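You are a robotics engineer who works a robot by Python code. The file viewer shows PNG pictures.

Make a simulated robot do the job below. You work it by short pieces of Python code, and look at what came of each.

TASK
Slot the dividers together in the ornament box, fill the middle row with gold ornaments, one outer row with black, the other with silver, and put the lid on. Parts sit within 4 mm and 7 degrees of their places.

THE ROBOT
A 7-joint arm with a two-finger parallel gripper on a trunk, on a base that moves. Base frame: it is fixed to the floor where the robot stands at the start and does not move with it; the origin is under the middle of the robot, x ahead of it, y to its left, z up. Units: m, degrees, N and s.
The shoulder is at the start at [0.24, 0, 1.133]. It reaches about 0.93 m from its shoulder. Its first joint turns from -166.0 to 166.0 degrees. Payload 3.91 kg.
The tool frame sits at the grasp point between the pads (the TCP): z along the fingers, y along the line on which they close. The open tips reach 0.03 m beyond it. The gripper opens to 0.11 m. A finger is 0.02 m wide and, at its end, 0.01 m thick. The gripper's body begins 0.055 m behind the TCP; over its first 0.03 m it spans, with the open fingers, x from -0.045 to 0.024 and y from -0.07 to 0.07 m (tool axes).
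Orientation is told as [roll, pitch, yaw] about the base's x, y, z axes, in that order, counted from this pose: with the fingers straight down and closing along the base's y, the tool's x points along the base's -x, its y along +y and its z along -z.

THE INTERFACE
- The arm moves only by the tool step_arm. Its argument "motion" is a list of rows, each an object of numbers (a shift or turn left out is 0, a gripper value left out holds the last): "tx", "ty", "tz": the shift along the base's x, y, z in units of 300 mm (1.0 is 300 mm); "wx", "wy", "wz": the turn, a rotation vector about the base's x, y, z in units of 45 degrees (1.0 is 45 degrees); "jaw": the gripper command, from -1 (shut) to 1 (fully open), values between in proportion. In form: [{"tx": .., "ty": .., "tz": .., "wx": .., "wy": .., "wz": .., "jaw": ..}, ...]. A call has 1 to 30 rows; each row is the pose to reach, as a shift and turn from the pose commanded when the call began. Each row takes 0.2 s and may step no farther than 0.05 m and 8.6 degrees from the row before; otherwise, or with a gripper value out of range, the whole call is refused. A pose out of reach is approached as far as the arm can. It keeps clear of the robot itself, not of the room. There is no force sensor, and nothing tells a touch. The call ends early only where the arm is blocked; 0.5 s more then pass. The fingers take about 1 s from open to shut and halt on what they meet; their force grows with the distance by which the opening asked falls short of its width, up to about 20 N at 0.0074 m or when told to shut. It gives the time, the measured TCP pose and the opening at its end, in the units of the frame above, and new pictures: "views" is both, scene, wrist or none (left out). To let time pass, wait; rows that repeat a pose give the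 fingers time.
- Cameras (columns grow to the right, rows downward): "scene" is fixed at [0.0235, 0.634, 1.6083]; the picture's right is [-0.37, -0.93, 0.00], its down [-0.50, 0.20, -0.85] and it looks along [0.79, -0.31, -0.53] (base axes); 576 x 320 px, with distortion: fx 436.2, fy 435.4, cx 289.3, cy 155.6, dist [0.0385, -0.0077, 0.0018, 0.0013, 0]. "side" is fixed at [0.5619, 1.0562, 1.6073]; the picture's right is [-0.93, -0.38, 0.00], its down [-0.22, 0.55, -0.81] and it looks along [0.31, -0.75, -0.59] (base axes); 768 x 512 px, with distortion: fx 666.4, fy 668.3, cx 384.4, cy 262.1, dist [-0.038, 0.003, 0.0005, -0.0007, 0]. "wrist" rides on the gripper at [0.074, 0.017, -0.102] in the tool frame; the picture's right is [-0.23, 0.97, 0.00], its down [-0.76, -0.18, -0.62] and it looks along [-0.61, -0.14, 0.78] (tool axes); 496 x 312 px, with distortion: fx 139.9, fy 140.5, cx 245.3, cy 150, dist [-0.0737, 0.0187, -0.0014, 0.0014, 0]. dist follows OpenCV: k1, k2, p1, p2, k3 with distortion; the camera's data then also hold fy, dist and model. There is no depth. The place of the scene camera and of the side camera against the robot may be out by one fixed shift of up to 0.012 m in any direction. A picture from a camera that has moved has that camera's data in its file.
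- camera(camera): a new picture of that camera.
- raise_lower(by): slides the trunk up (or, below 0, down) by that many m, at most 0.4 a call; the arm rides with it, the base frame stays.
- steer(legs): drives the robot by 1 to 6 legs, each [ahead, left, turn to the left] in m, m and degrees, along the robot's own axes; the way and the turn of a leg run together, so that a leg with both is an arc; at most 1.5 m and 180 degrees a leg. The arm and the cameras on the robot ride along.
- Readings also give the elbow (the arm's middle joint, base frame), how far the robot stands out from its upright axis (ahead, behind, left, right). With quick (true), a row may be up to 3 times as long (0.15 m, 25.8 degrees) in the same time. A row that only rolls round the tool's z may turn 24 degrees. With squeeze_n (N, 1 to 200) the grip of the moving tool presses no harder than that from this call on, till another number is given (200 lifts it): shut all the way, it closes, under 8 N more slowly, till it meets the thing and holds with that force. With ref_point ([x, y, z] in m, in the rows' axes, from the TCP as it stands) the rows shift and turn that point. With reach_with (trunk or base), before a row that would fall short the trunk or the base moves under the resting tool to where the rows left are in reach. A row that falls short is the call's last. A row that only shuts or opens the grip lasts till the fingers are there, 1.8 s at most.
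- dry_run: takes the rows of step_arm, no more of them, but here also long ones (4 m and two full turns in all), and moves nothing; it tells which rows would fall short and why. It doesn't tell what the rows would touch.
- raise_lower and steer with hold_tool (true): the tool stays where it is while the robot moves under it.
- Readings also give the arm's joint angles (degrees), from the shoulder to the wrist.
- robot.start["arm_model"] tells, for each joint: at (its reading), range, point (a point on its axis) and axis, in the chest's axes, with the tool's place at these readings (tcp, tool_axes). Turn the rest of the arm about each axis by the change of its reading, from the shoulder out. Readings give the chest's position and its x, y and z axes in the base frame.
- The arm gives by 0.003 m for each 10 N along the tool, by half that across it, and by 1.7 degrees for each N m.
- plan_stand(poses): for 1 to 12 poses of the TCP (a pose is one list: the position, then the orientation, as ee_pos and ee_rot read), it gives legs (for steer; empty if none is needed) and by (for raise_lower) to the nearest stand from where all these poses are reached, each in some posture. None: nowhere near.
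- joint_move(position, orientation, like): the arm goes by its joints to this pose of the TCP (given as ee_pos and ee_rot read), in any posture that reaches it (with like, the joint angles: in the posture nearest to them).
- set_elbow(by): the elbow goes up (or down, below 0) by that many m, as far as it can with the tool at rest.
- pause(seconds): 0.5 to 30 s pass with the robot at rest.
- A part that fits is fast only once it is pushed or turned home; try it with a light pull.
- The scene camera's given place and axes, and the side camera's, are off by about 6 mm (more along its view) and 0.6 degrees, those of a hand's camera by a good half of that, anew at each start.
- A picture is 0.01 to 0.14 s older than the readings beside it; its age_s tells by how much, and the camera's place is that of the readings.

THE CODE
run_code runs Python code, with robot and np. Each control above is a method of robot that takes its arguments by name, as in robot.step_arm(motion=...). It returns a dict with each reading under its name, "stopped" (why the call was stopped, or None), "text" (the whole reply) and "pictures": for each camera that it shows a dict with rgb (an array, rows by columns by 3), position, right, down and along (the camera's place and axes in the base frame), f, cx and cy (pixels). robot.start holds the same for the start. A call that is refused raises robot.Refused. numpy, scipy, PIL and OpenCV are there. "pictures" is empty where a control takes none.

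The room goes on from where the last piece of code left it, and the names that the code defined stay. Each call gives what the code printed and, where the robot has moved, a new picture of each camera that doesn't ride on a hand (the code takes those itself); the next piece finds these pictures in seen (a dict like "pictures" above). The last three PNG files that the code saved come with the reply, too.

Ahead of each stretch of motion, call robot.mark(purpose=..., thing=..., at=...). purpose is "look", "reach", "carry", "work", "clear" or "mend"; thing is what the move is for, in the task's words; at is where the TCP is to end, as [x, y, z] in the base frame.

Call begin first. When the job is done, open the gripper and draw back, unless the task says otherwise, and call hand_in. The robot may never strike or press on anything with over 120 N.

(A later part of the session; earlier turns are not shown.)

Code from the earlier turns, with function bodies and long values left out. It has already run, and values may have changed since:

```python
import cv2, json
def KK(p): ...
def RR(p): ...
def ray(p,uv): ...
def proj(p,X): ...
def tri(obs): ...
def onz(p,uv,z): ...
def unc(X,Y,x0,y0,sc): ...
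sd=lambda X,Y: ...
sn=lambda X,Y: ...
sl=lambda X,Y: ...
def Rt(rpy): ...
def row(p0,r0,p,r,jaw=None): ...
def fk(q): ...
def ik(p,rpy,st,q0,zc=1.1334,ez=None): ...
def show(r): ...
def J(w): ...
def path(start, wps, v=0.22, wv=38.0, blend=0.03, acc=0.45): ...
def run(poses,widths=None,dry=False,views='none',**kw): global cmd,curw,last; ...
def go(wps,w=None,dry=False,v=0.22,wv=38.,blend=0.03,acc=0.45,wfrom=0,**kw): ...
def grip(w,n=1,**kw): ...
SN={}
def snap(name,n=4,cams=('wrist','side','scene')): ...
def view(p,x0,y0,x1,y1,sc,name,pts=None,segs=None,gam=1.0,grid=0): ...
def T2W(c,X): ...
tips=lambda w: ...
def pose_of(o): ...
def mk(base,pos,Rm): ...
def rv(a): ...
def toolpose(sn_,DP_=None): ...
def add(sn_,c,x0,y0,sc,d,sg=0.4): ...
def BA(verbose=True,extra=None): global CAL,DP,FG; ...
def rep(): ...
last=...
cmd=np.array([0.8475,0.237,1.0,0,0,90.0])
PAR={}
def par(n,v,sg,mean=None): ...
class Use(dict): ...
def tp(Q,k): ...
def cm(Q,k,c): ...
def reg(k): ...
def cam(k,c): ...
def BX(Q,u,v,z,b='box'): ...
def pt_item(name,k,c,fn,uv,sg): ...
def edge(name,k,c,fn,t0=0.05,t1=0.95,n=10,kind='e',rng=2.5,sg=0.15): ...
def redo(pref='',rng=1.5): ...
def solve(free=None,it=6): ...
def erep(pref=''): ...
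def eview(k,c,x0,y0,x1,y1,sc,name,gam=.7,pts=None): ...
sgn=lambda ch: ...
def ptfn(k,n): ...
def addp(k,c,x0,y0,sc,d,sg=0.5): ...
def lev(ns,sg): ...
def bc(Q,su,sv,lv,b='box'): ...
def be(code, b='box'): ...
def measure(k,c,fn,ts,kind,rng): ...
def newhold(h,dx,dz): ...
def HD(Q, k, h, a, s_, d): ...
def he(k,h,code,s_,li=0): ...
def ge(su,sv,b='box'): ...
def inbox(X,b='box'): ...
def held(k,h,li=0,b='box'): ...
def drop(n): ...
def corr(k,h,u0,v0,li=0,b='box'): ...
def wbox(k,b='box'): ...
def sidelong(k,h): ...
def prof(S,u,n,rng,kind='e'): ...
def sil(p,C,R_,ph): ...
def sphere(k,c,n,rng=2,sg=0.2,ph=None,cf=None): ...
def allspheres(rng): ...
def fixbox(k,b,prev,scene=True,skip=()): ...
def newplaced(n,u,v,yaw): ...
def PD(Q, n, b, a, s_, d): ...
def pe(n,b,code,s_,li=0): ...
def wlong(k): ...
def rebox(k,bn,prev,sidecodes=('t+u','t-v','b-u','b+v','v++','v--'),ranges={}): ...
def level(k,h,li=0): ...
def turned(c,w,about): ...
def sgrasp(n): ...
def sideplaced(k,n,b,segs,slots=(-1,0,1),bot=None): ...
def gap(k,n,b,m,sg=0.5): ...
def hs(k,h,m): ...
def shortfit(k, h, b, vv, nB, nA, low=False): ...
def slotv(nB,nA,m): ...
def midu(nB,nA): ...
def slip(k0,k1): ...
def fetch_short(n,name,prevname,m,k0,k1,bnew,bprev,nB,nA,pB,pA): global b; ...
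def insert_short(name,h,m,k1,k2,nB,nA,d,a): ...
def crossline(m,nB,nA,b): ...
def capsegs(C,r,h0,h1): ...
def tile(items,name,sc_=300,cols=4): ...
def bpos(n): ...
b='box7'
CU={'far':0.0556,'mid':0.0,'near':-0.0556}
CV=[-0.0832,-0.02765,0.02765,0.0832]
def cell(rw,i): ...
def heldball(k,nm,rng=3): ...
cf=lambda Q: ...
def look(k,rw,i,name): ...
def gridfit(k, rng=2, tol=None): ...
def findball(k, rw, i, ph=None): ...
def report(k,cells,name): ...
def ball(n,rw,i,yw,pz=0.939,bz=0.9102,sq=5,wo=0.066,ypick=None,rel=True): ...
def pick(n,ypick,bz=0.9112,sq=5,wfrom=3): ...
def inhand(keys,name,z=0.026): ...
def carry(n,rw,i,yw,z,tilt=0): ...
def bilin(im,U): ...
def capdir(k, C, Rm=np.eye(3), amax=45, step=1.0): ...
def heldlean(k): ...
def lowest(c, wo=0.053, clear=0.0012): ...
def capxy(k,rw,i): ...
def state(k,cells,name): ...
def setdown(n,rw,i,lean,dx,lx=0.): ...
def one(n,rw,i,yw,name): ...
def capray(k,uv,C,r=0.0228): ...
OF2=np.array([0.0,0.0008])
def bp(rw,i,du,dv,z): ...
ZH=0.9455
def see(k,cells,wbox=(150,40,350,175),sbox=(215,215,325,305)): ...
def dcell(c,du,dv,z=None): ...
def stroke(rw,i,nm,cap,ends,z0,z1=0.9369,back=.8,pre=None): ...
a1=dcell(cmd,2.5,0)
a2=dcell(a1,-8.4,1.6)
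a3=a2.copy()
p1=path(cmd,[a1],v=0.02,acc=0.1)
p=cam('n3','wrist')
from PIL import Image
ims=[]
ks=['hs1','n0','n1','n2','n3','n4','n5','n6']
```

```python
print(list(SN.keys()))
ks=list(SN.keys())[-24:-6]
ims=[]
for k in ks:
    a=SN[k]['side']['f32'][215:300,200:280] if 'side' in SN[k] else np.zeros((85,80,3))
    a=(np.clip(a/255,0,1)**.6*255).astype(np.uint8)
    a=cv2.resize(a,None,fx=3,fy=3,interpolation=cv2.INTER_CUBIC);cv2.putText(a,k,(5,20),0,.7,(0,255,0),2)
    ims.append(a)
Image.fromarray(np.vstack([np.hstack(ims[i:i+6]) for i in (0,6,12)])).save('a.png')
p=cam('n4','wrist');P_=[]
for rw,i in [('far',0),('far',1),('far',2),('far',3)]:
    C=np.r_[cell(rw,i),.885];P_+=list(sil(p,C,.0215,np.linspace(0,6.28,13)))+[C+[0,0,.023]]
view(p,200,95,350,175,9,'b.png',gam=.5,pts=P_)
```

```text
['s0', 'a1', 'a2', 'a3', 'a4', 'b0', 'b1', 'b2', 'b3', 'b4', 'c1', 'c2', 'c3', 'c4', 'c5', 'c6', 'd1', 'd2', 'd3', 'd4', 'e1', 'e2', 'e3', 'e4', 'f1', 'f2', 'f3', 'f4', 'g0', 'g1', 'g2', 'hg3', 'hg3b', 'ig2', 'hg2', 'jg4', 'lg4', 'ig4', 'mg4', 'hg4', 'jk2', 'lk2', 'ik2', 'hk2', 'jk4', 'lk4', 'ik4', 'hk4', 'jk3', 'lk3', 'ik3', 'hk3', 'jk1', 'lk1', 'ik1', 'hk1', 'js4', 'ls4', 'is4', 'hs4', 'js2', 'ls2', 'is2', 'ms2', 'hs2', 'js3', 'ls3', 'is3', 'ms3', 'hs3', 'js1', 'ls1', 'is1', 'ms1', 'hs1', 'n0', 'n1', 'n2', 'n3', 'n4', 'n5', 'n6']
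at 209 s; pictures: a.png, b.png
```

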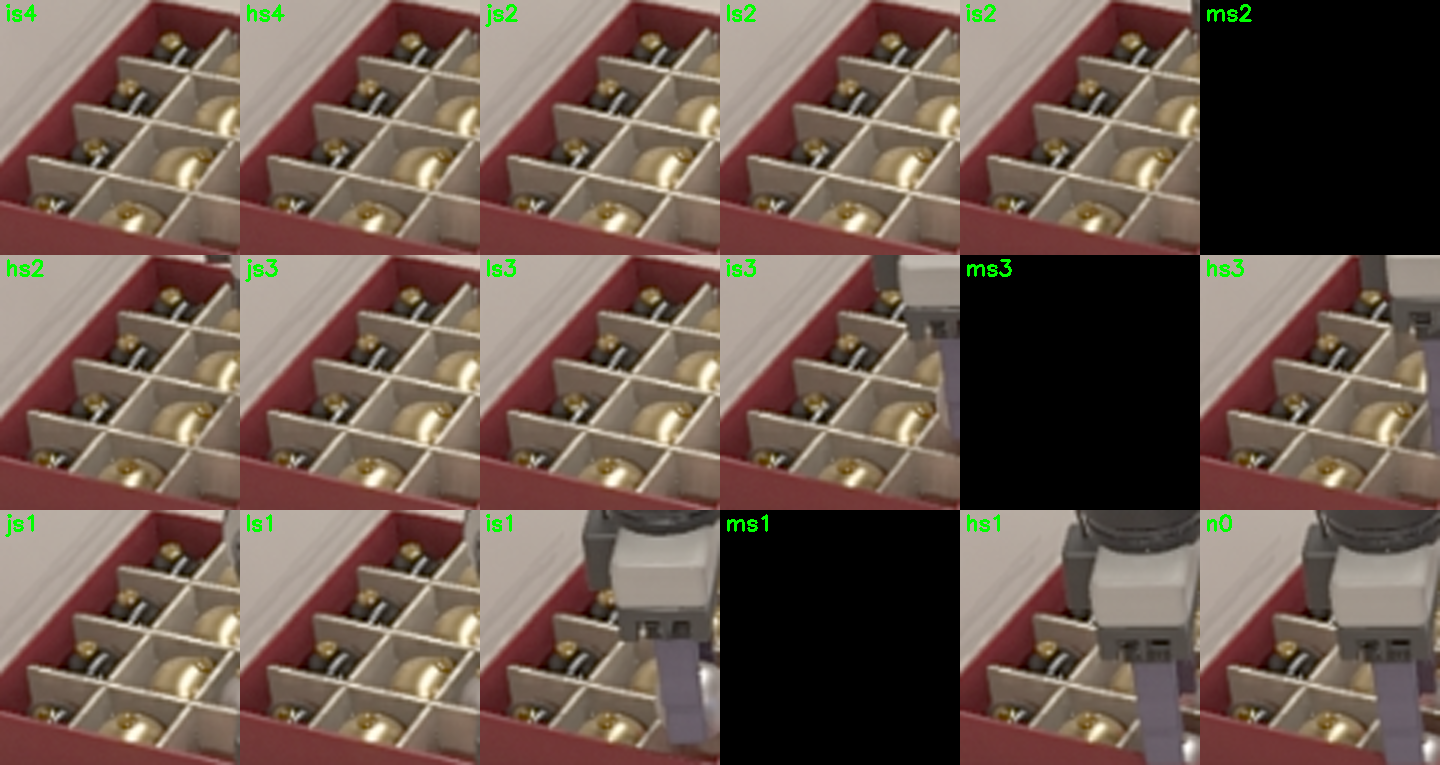

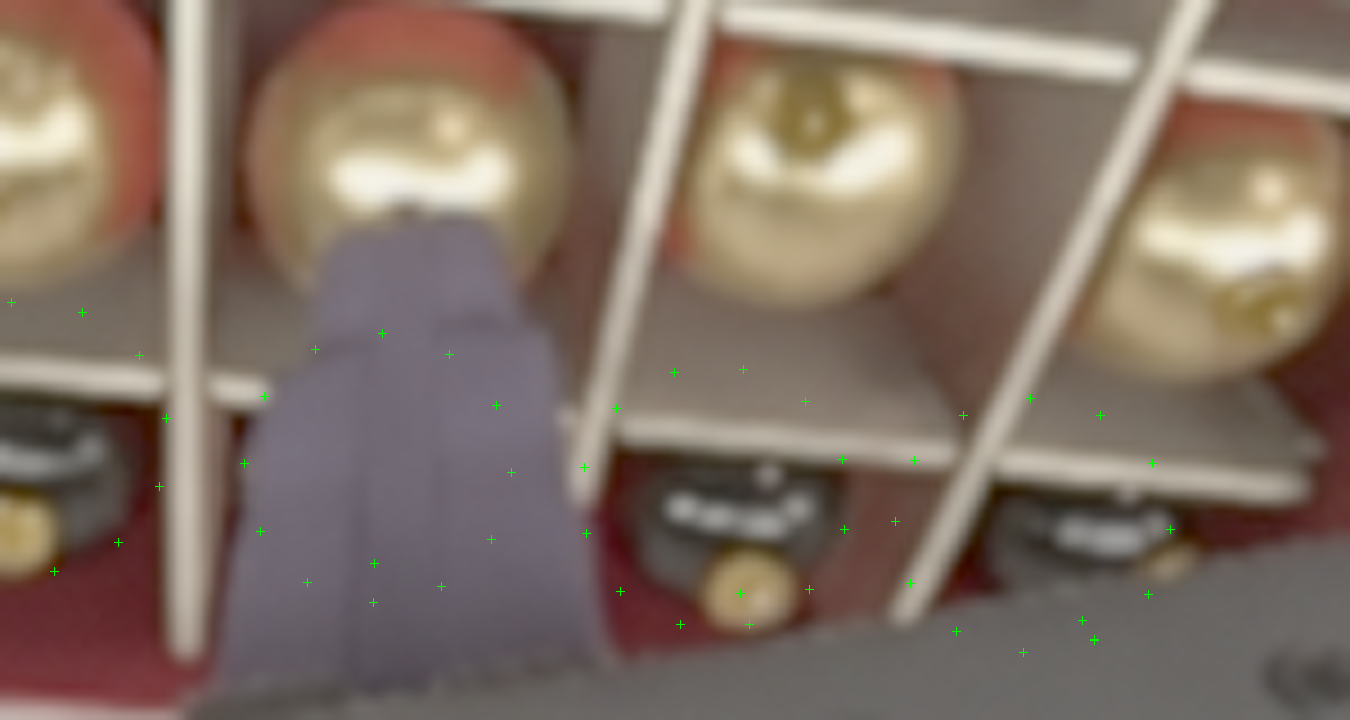

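```python
from scipy.ndimage import map_coordinates,gaussian_filter
from scipy.optimize import least_squares
def ballfit(k,c,rw,i,init=(0,0),R=.0215,rng=2.2,show=None,z=.885,angs=None,freeR=False):
    p=cam(k,c);im=SN[k][c]['f32']**.5
    x=np.array([*init,R*1e3],float);ph=np.linspace(0,2*np.pi,48,endpoint=False)
    if angs is not None: ph=ph[angs(np.degrees(ph))]
    Cf=lambda x:BX(PAR,CU[rw]+x[0]/1e3,CV[i]+x[1]/1e3,z,b)
    for it in range(4):
        U=proj(p,sil(p,Cf(x),x[2]/1e3,ph));U2=proj(p,sil(p,Cf(x),x[2]/1e3+.001,ph));N=U2-U;N/=np.linalg.norm(N,axis=1)[:,None]
        t=np.arange(-rng,rng+.01,.1);E=[];W=[]
        for u,n in zip(U,N):
            tg=np.array([-n[1],n[0]]);pr=0
            for s in(-.7,0,.7):
                Q=u+t[:,None]*n+s*tg;pr=pr+np.stack([map_coordinates(im[...,j],[Q[:,1],Q[:,0]],order=3,prefilter=True) if False else map_coordinates(im[...,j],[Q[:,1],Q[:,0]],order=1) for j in range(3)],1)
            g=np.linalg.norm(np.gradient(gaussian_filter(pr,(4,0),mode='nearest'),axis=0),axis=1);j=g.argmax()
            E.append(u+t[j]*n);W.append(g[j] if 2<j<len(t)-3 else 0)
        E=np.array(E);W=np.array(W);W=np.clip(W/np.percentile(W[W>0],60),0,1)
        def res(y):
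            yy=y if freeR else np.r_[y,x[2]]
            return ((proj(p,sil(p,Cf(yy),yy[2]/1e3,ph))-E)*N).sum(1)*W
        r=least_squares(res,x if freeR else x[:2],loss='cauchy',f_scale=.25);x[:len(r.x)]=r.x;rng=max(1.5,rng*.8)
    if show:
        c0=proj(p,Cf(x)[None])[0];h=28 if c=='wrist' else 18
        view(p,int(c0[0]-h),int(c0[1]-h),int(c0[0]+h),int(c0[1]+h),14 if c=='wrist' else 22,show,gam=.55,pts=list(sil(p,Cf(x),x[2]/1e3,np.linspace(0,2*np.pi,24,endpoint=False)))+[Cf(x)+[0,0,.0238]])
    return x.round(2)
for rw,i,ini in (('mid',1,(3.5,-.5)),('mid',2,(4,0)),('mid',3,(0,0)),('near',2,(0,-1)),('near',3,(0,0)),('near',1,(0,0))):
    print(rw,i,ballfit('n6','wrist',rw,i,ini,show={('mid',1):'a.png',('mid',2):'b.png',('mid',3):'c.png'}.get((rw,i))),ballfit('n6','wrist',rw,i,ini,freeR=True))
```

```text
mid 1 [ 3.43 -0.93 21.5 ] [ 3.46 -0.33 22.13]
mid 2 [ 3.38 -0.76 21.5 ] [ 3.96 -0.36 22.13]
mid 3 [-0.56  0.55 21.5 ] [-0.12  0.56 21.25]
near 2 [ 0.24 -1.51 21.5 ] [ 0.03 -2.12 22.1 ]
near 3 [-0.54 -0.3  21.5 ] [-0.78 -1.17 22.13]
near 1 [-0.89 -0.52 21.5 ] [-1.17  0.18 22.14]
at 209 s; pictures: a.png, b.png, c.png
```

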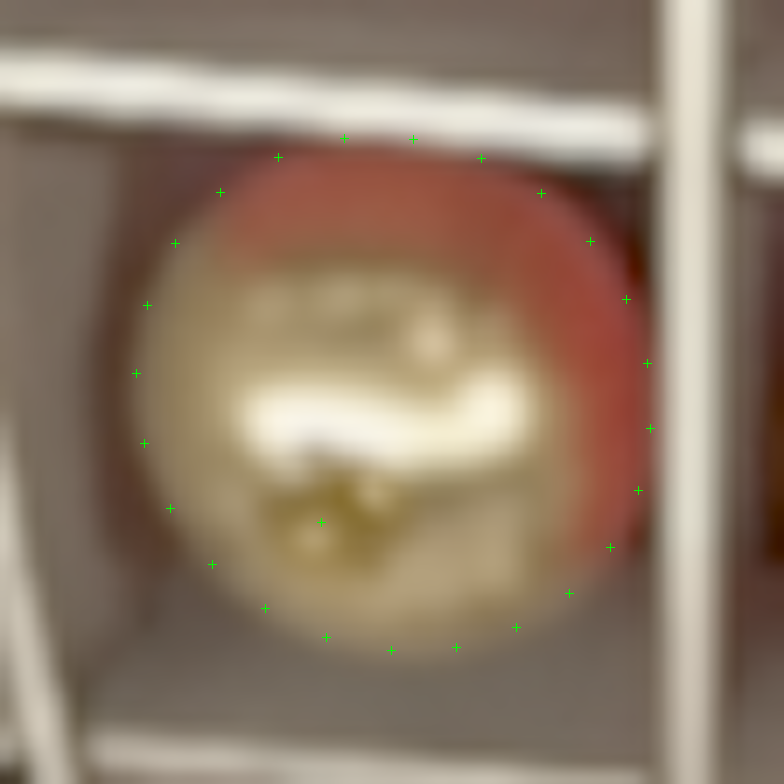

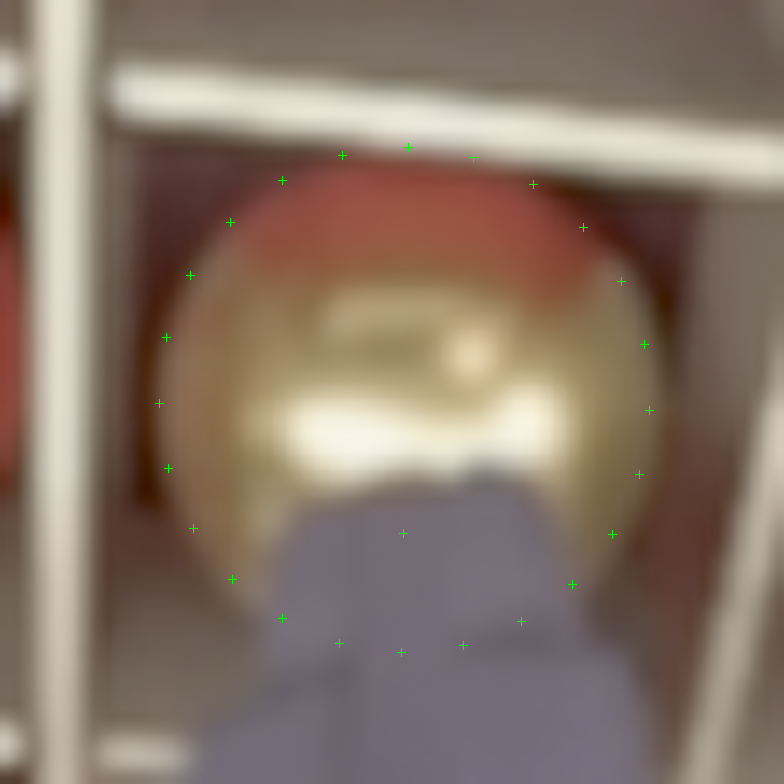

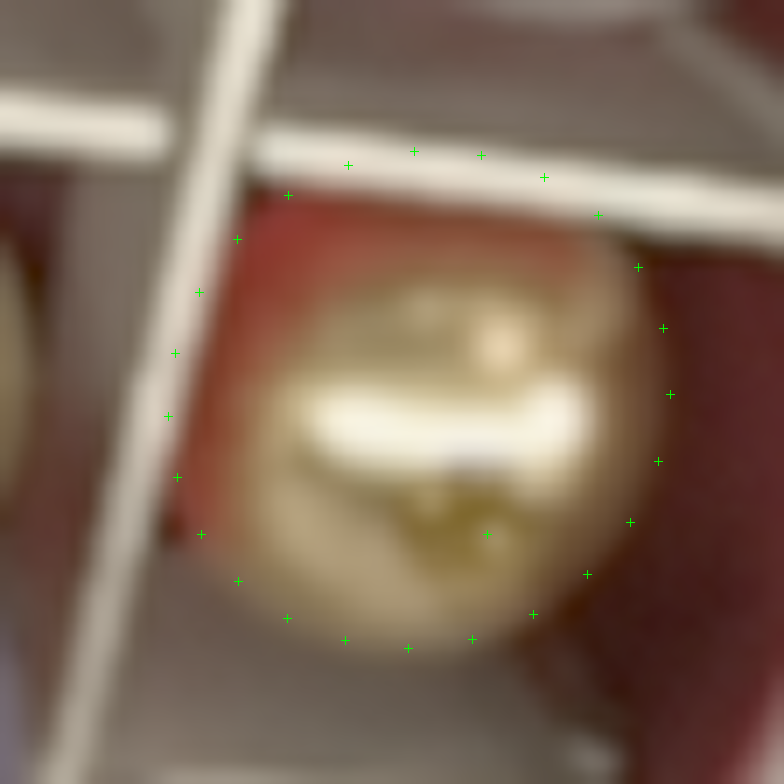

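```python
for k in ['n1','n3','n4','n5','ls1','lk1','lg4']: r=SN[k]['read'];print(k,SN[k]['cmd'],np.round(r['ee_pos'],4),r['gripper_width'])
print({k:v for k,v in last.items() if k not in('pictures','text')})
t,Rm=tp(PAR,'n6');print(t,cmd[:3],t-cmd[:3])
```

```text
n1 [ 1.079   0.249   0.9352  0.      0.     24.    ] [1.0786 0.2469 0.9401] 0.0002
n3 [ 1.1411  0.204   0.9369  0.      0.     24.    ] [1.1389 0.2029 0.9416] 0.0002
n4 [ 1.1351  0.2052  0.9455  0.      0.     24.    ] [1.1348 0.2043 0.9455] 0.0002
n5 [ 1.1297  0.2618  0.9455  0.      0.     24.    ] [1.1303 0.2606 0.9474] 0.0002
ls1 [ 0.9512  0.3796  0.9112  0.      0.     24.    ] [0.9529 0.3779 0.9106] 0.043
lk1 [ 0.9469  0.4472  0.9112  0.      0.     24.    ] [0.947  0.4455 0.9126] 0.043
lg4 [ 0.7196  0.4303  0.9112  0.      0.     94.    ] [0.7188 0.4281 0.9119] 0.0442
{'stopped': None, 't': 209.3, 'ee_pos': [1.1303, 0.2606, 0.9474], 'ee_rot': [0.1, 0.1, 23.6], 'gripper_width': 0.0002, 'joint angles': [-45.2, 100.0, 101.8, 68.6, 76.3, 82.9, 139.5], 'elbow': [0.7768, 0.3311, 1.1872], "joints allow a turn about the tool's z of": [30.0, -320.0], 'trunk travel left (down, up)': [-0.65, 0.033], 'robot x, y, heading': [0.2814, 0.0616, 4.9], 'stands out': [0.909, 0.34, 0.34, 0.34], 'chest position': [0.4221, 0.0732, 1.1328], 'chest axes': [[0.9967, 0.0817, -0.0001], [-0.0817, 0.9967, 0.0], [0.0001, 0.0, 1.0]]}
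[1.1307 0.2601 0.9453] [1.1297 0.2618 0.9455] [ 0.001  -0.0017 -0.0002]
at 209 s; pictures: none, as the robot has not moved
```

```python
tgt=dcell(cmd,-0.7,-2.3,0.9368)
robot.mark(purpose='mend',thing='gold ornament',at=list(tgt[:3]))
ps=path(cmd,[list(dcell(cmd,-0.7,-2.3,0.9445)),list(tgt)],v=0.02,acc=0.06,blend=0.001)
print(len(ps),ps[:,2])
run(ps,[0.021]*len(ps),squeeze_n=6)
see('o1',[('mid',2)],wbox=(200,70,300,160))
print(ballfit('o1','wrist','mid',2,(4,-.5)))
```

```text
5 [0.9452 0.9435 0.9402 0.9376 0.9368]
t 211.3 cmd [ 1.1291  0.2594  0.9368  0.      0.     24.    ] err mm [-0.   0.1  1.3] deg [ 0.1  0.1 -0.4] w 0.0207 q [-45.1, 99.4, 102.3, 68.9, 76.8, 82.2, 139.1] chest [0.422, 0.0732, 1.1328]
tcp [0.0042 0.0281 0.9363]
[ 3.31 -0.11 21.5 ]
at 211 s; pictures: scene, side, a.png, b.png
```

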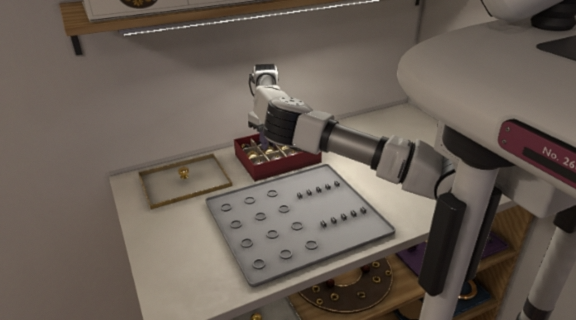

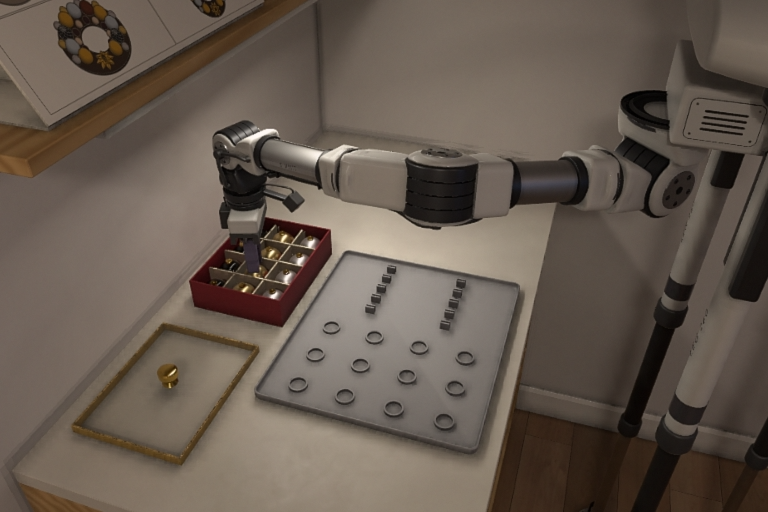

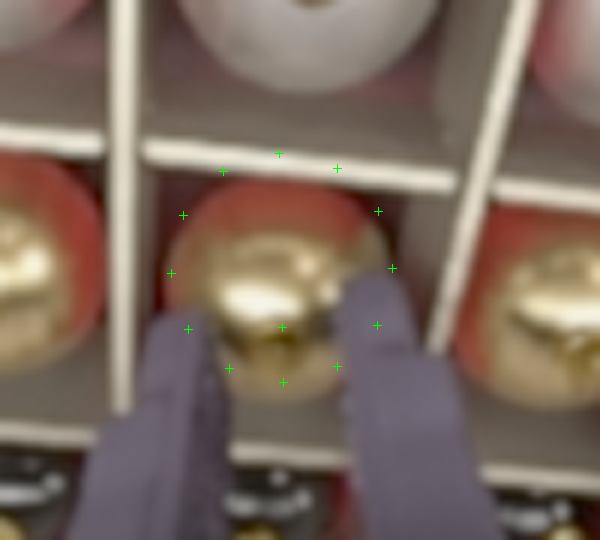

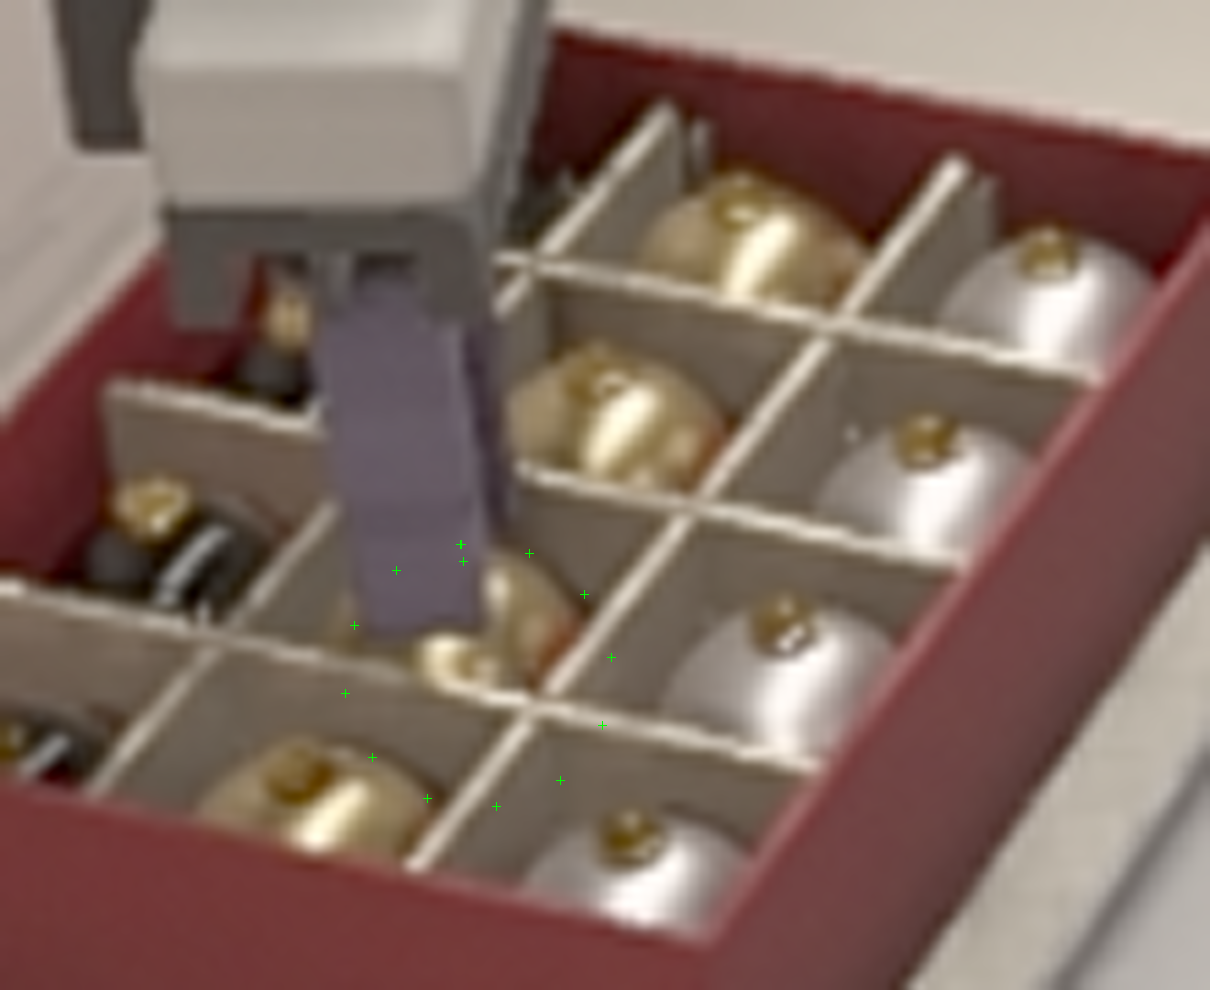

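```python
robot.mark(purpose='mend',thing='gold ornament',at=list(cmd[:3]))
grip(0.0,squeeze_n=6)
see('o2',[('mid',2)],wbox=(200,70,300,160))
print(ballfit('o2','wrist','mid',2,(4,-.5)))
```

```text
t 212.7 cmd [ 1.1291  0.2594  0.9368  0.      0.     24.    ] err mm [-0.   0.1  1.2] deg [ 0.1  0.1 -0.4] w 0.0108 q [-45.1, 99.3, 102.3, 68.9, 76.8, 82.2, 139.1] chest [0.4221, 0.0732, 1.1328]
tcp [0.0042 0.0281 0.9361]
[ 3.26  0.28 21.5 ]
at 213 s; pictures: scene, side, a.png, b.png
```

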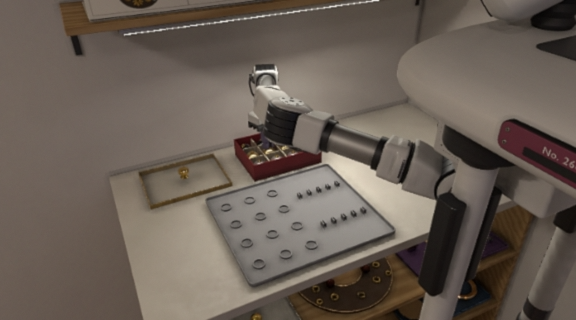

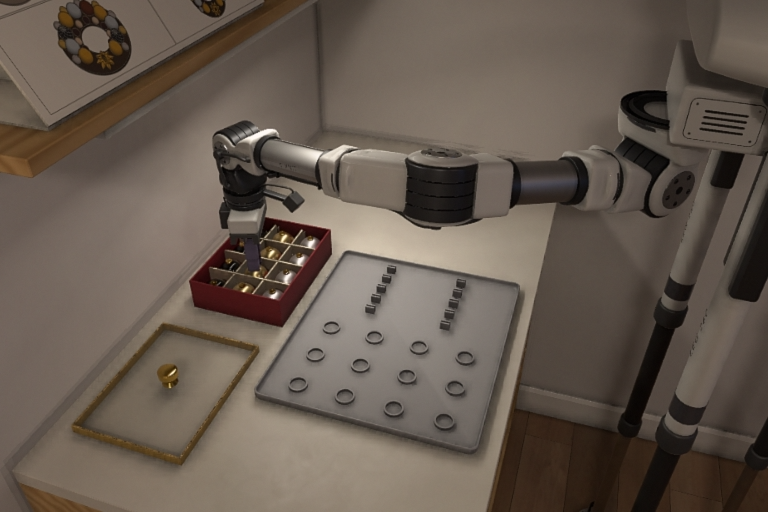

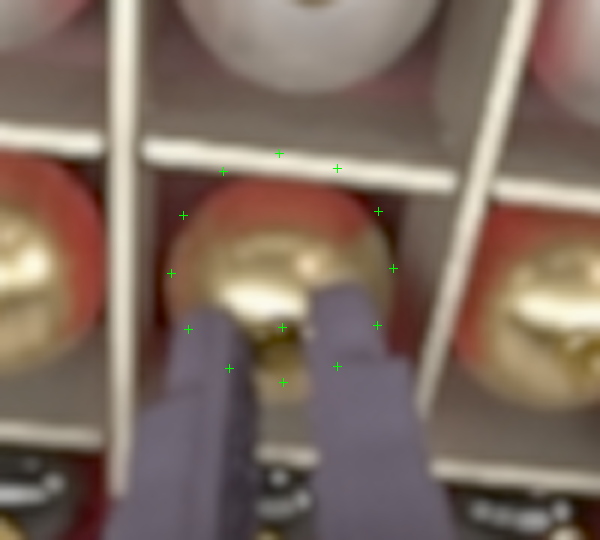

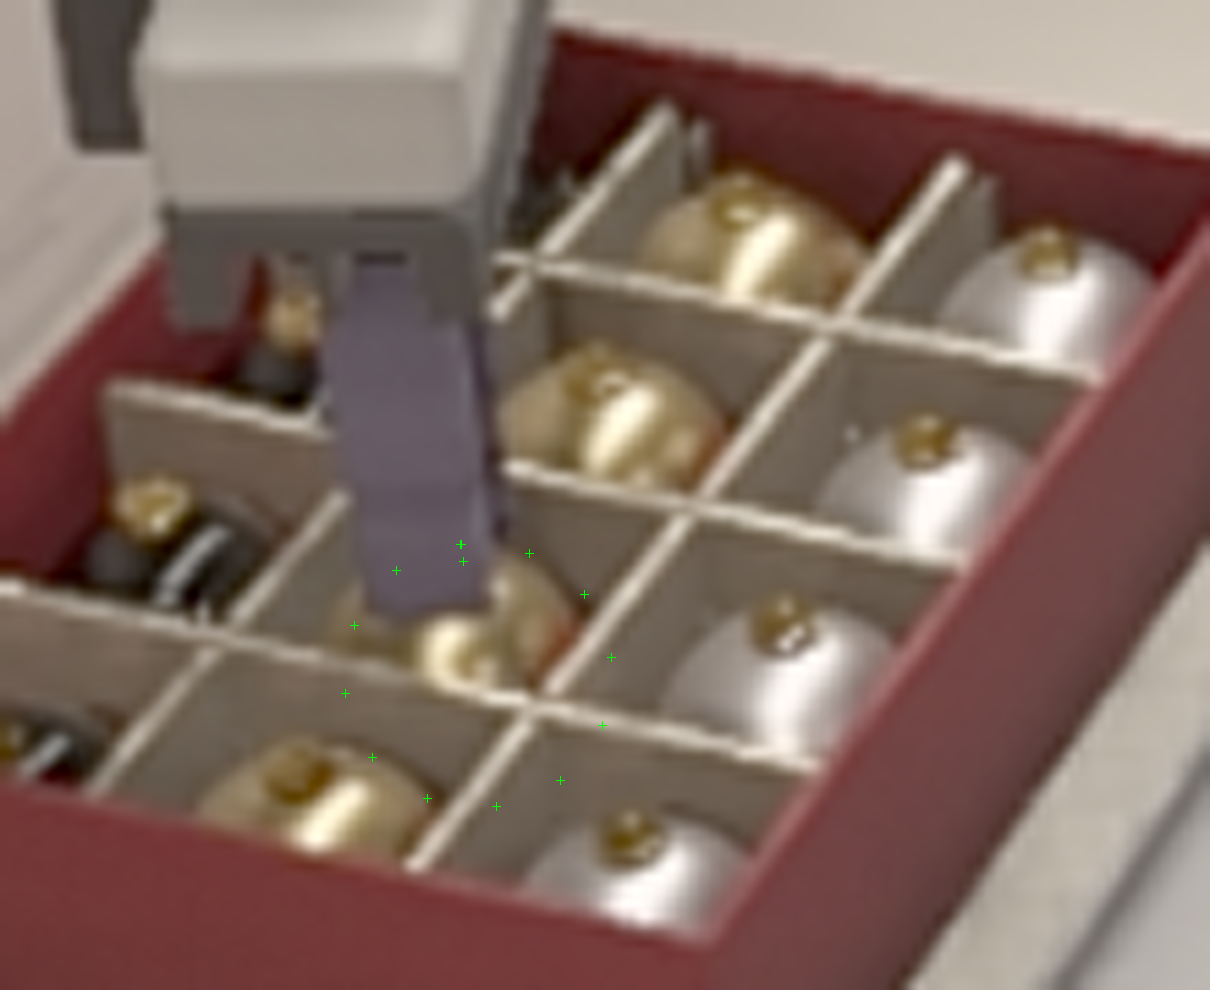

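```python
def shift(du,dv,nm):
    z=cmd[2];e=dcell(cmd,du,dv,z+.0001)
    robot.mark(purpose='mend',thing=nm,at=list(e[:3]))
    return go([list(dcell(cmd,0,0,z+.0014)),list(dcell(cmd,du,dv,z+.0014)),list(e)],v=0.008,acc=0.04,blend=0.001)
shift(-4.0,-0.3,'gold ornament')
see('o3',[('mid',2)],wbox=(200,70,300,160))
print(ballfit('o3','wrist','mid',2,(0,0)))
```

```text
t 214.1 cmd [ 1.1252  0.2588  0.9369  0.      0.     24.    ] err mm [-0.5 -0.5  1.3] deg [ 0.1  0.1 -0.4] w 0.0108 q [-45.9, 99.6, 102.2, 70.3, 76.8, 82.0, 138.5] chest [0.4221, 0.0732, 1.1328]
tcp [-0.      0.0281  0.9361]
[ 0.33 -1.02 21.5 ]
at 214 s; pictures: scene, side, a.png, b.png
```

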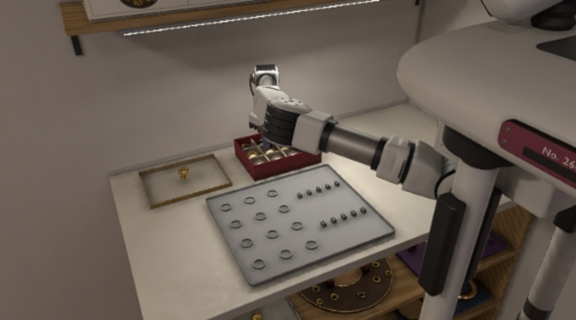

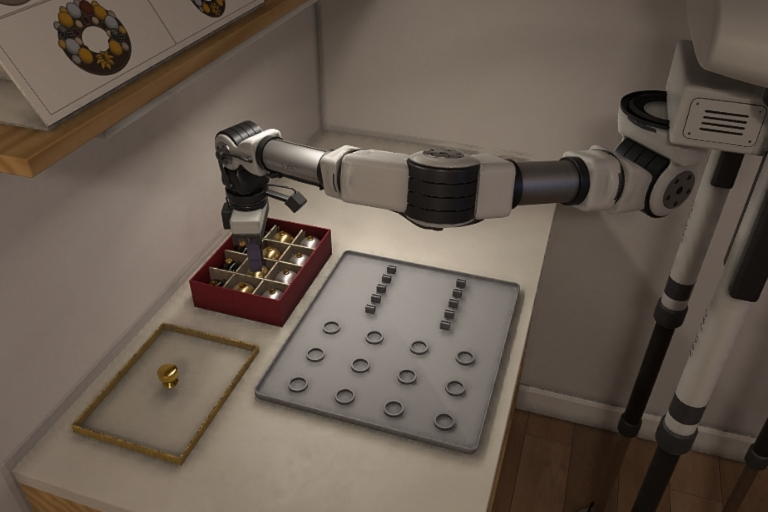

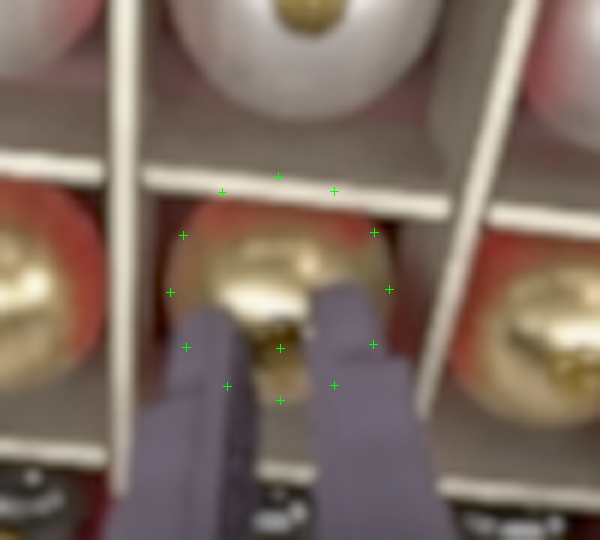

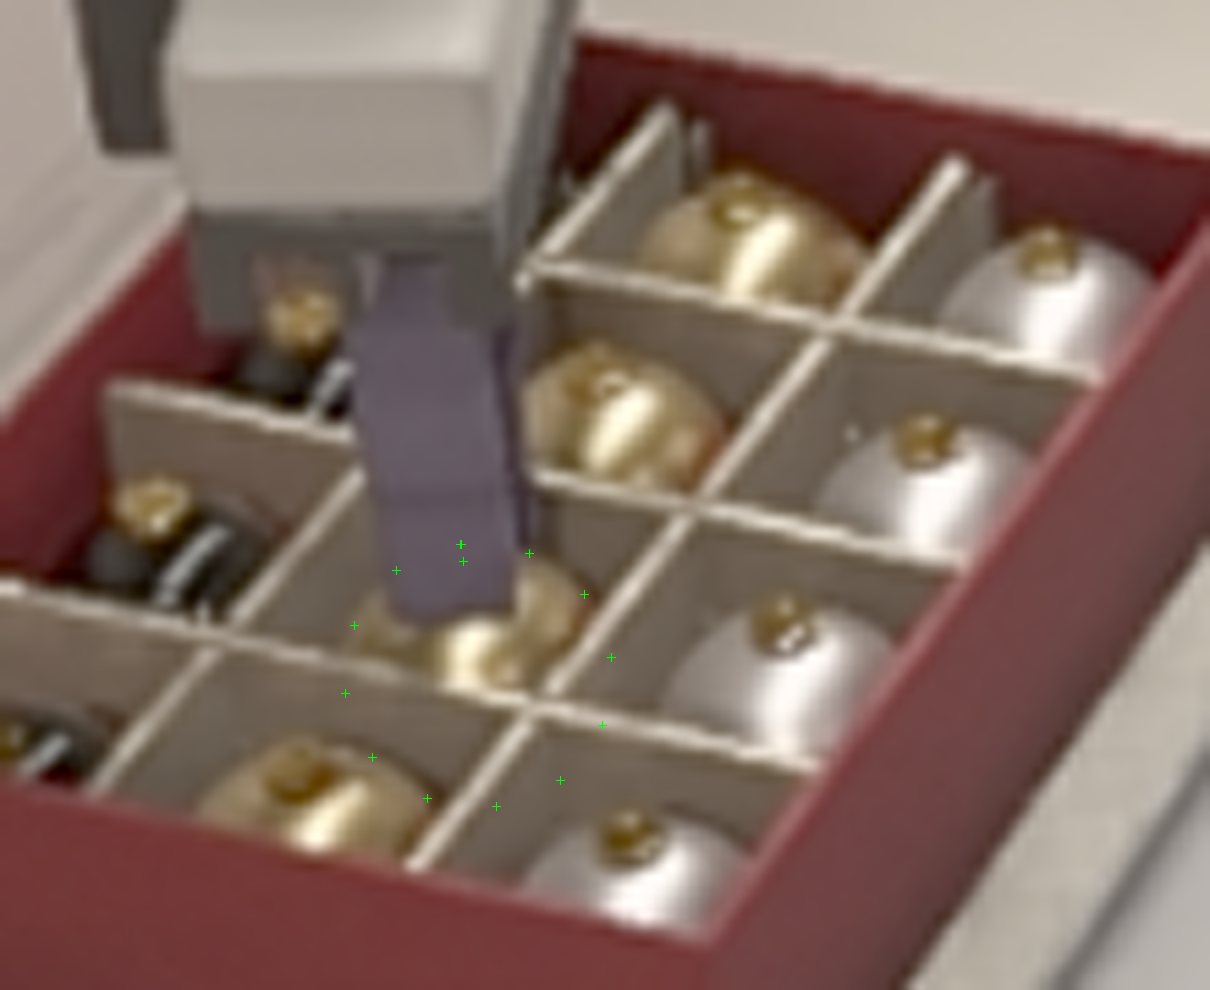

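```python
robot.mark(purpose='clear',thing='gold ornament',at=list(dcell(cmd,0,0,ZH)[:3]))
grip(0.021,squeeze_n=6)
tgt=dcell(cmd,3.7,-56.3,0.9368)
robot.mark(purpose='mend',thing='gold ornament',at=list(tgt[:3]))
go([list(dcell(cmd,0,0,ZH+.003)),list(dcell(tgt,0,0,ZH+.003)),list(tgt)],v=0.08,acc=0.14,blend=0.004)
see('o4',[('mid',0),('mid',1),('mid',2)],wbox=(160,70,340,160))
for i,ini in((0,(3,0)),(1,(3.5,-.5)),(2,(0,0))):print(i,ballfit('o4','wrist','mid',i,ini,R=.022))
```

```text
t 214.8 cmd [ 1.1252  0.2588  0.9369  0.      0.     24.    ] err mm [-0.5 -0.5  1.3] deg [ 0.1  0.1 -0.3] w 0.0209 q [-45.8, 99.5, 102.2, 70.3, 76.8, 82.0, 138.6] chest [0.4221, 0.0732, 1.1328]
t 216.8 cmd [ 1.1327  0.2029  0.9368  0.      0.     24.    ] err mm [0.1 0.4 1. ] deg [ 0.1  0.1 -0.4] w 0.0209 q [-41.4, 100.4, 102.9, 72.0, 76.0, 81.3, 132.8] chest [0.4221, 0.0732, 1.1327]
tcp [ 0.004  -0.0275  0.9369]
0 [ 3.39  0.58 22.  ]
1 [ 3.5  -0.48 22.  ]
2 [-0.06 -0.97 22.  ]
at 217 s; pictures: scene, side, a.png, b.png
```

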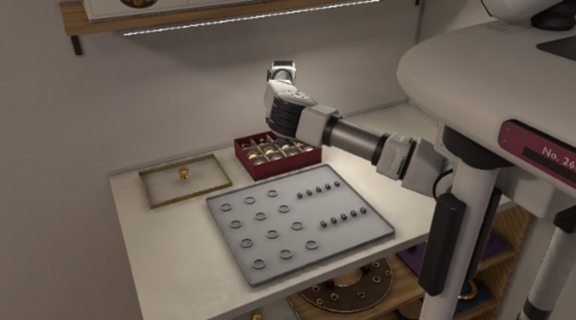

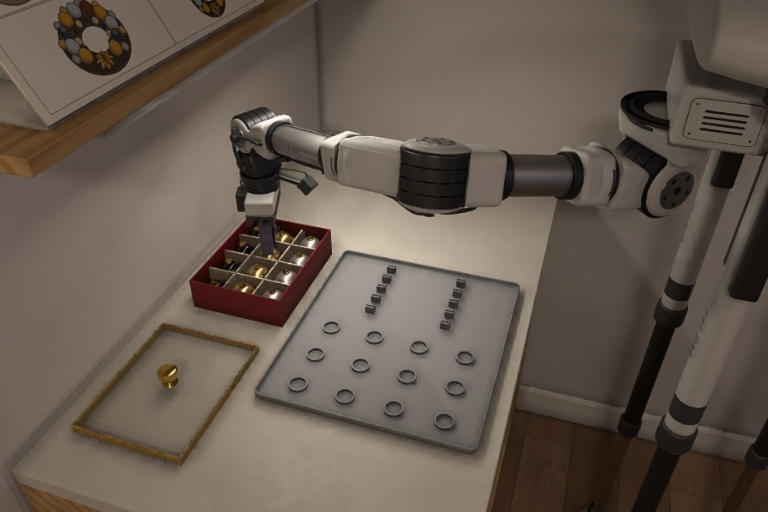

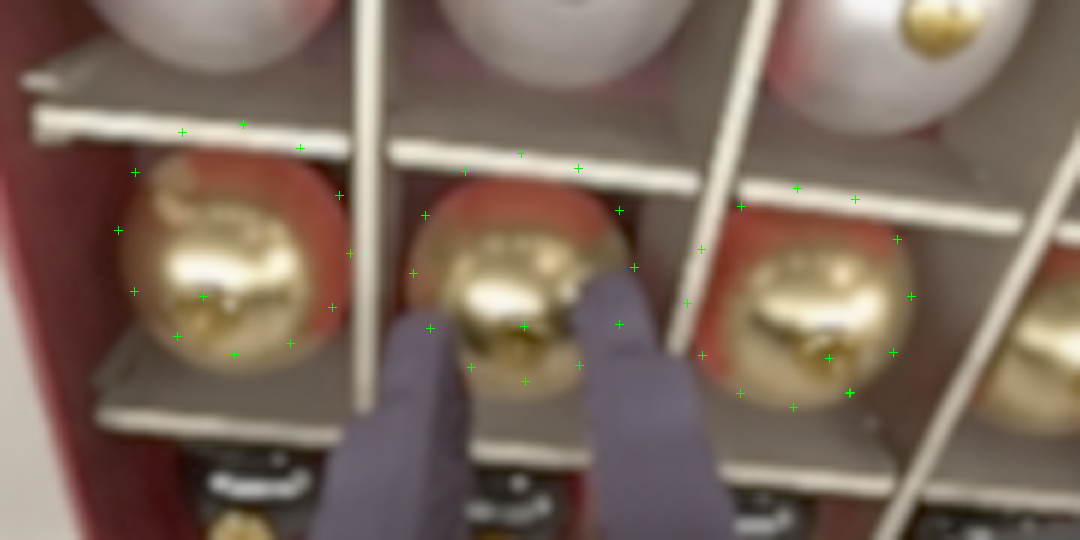

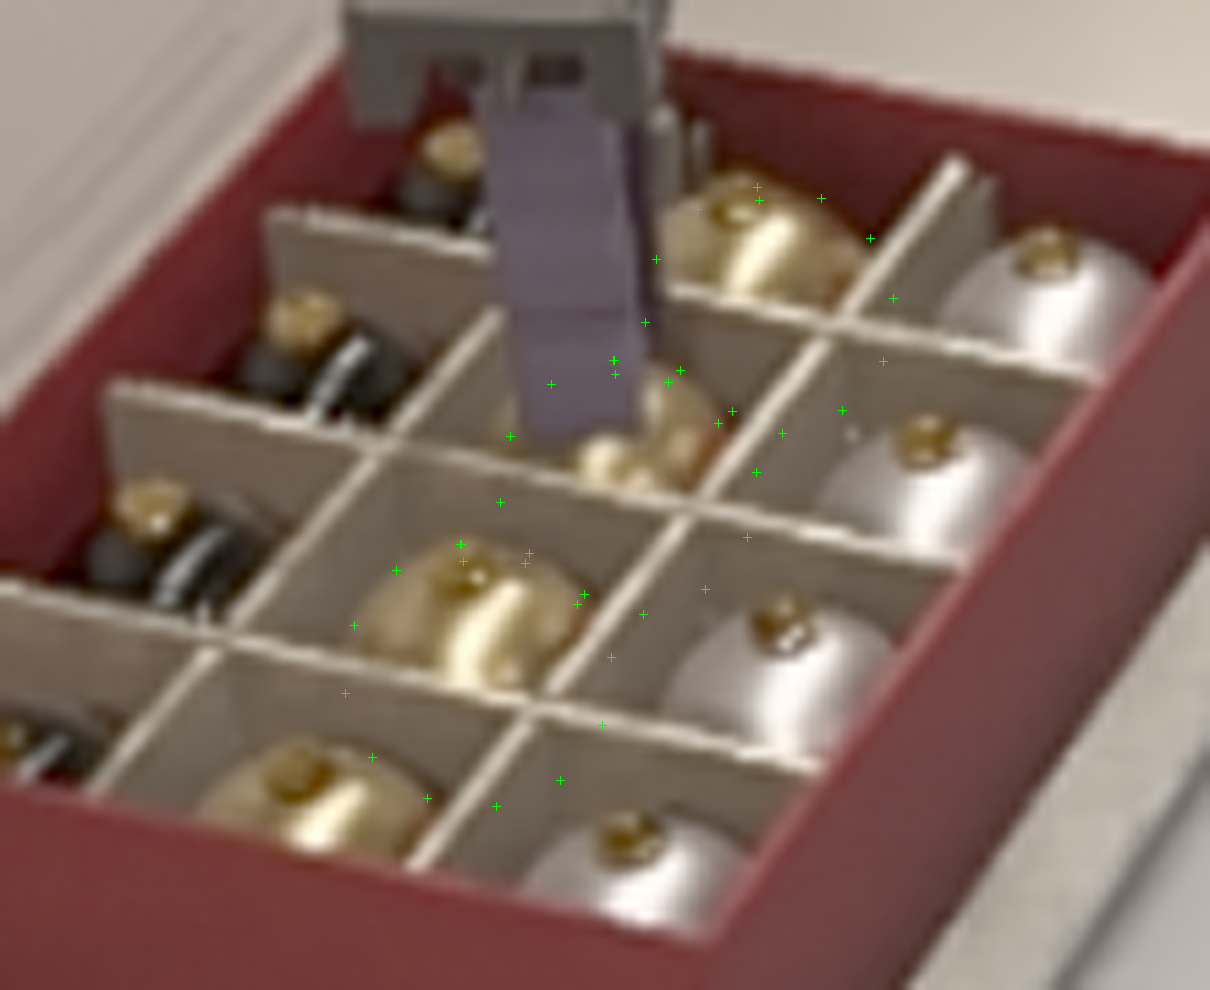

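```python
robot.mark(purpose='mend',thing='gold ornament',at=list(cmd[:3]))
r=grip(0.0,squeeze_n=6)
assert 0.008<r['gripper_width']<0.013
shift(-3.9,0,'gold ornament')
robot.mark(purpose='clear',thing='gold ornament',at=list(dcell(cmd,0,0,ZH)[:3]))
grip(0.021,squeeze_n=6)
tgt=dcell(cmd,3.7,-55.55+0.6,0.9366)
robot.mark(purpose='mend',thing='gold ornament',at=list(tgt[:3]))
go([list(dcell(cmd,0,0,ZH+.003)),list(dcell(tgt,0,0,ZH+.003)),list(tgt)],v=0.08,acc=0.14,blend=0.004)
see('o5',[('mid',0),('mid',1),('near',0),('near',1)],wbox=(180,30,340,180))
for rw,i,ini in(('mid',0,(3.5,0.5)),('mid',1,(0,-.5)),('near',0,(2,-1)),('near',1,(-1,0))):print(rw,i,ballfit('o5','wrist',rw,i,ini,R=.022))
```

```text
t 217.9 cmd [ 1.1327  0.2029  0.9368  0.      0.     24.    ] err mm [-1.3  0.2  1.3] deg [ 0.1  0.1 -0.3] w 0.0107 q [-41.6, 100.5, 102.9, 72.2, 76.0, 81.2, 132.7] chest [0.422, 0.0732, 1.1327]
t 219.2 cmd [ 1.1288  0.2027  0.9369  0.      0.     24.    ] err mm [ 0.4 -1.8  3.3] deg [ 0.  -0.2 -0.4] w 0.0008 q [-42.1, 100.7, 102.7, 73.4, 76.1, 81.0, 132.1] chest [0.4217, 0.0731, 1.1328]
t 219.8 cmd [ 1.1288  0.2027  0.9369  0.      0.     24.    ] err mm [ 0.2 -1.4  3.3] deg [-0.1 -0.3 -0.4] w 0.0215 q [-42.4, 100.7, 102.7, 73.8, 76.2, 80.7, 131.9] chest [0.4218, 0.0731, 1.1327]
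t 221.7 cmd [ 1.1363  0.1481  0.9366  0.      0.     24.    ] err mm [-0.9 -1.4  2.7] deg [ 0.  -0.2 -0.4] w 0.0215 q [-37.4, 100.6, 102.7, 74.2, 76.4, 80.8, 126.5] chest [0.422, 0.0732, 1.1327]
tcp [ 0.0022 -0.0833  0.9368]
mid 0 [ 3.56  0.87 22.  ]
mid 1 [ 0.91 -0.93 22.  ]
near 0 [ 2.08 -0.56 22.  ]
near 1 [-1.17  0.22 22.  ]
at 222 s; pictures: scene, side, a.png, b.png
```

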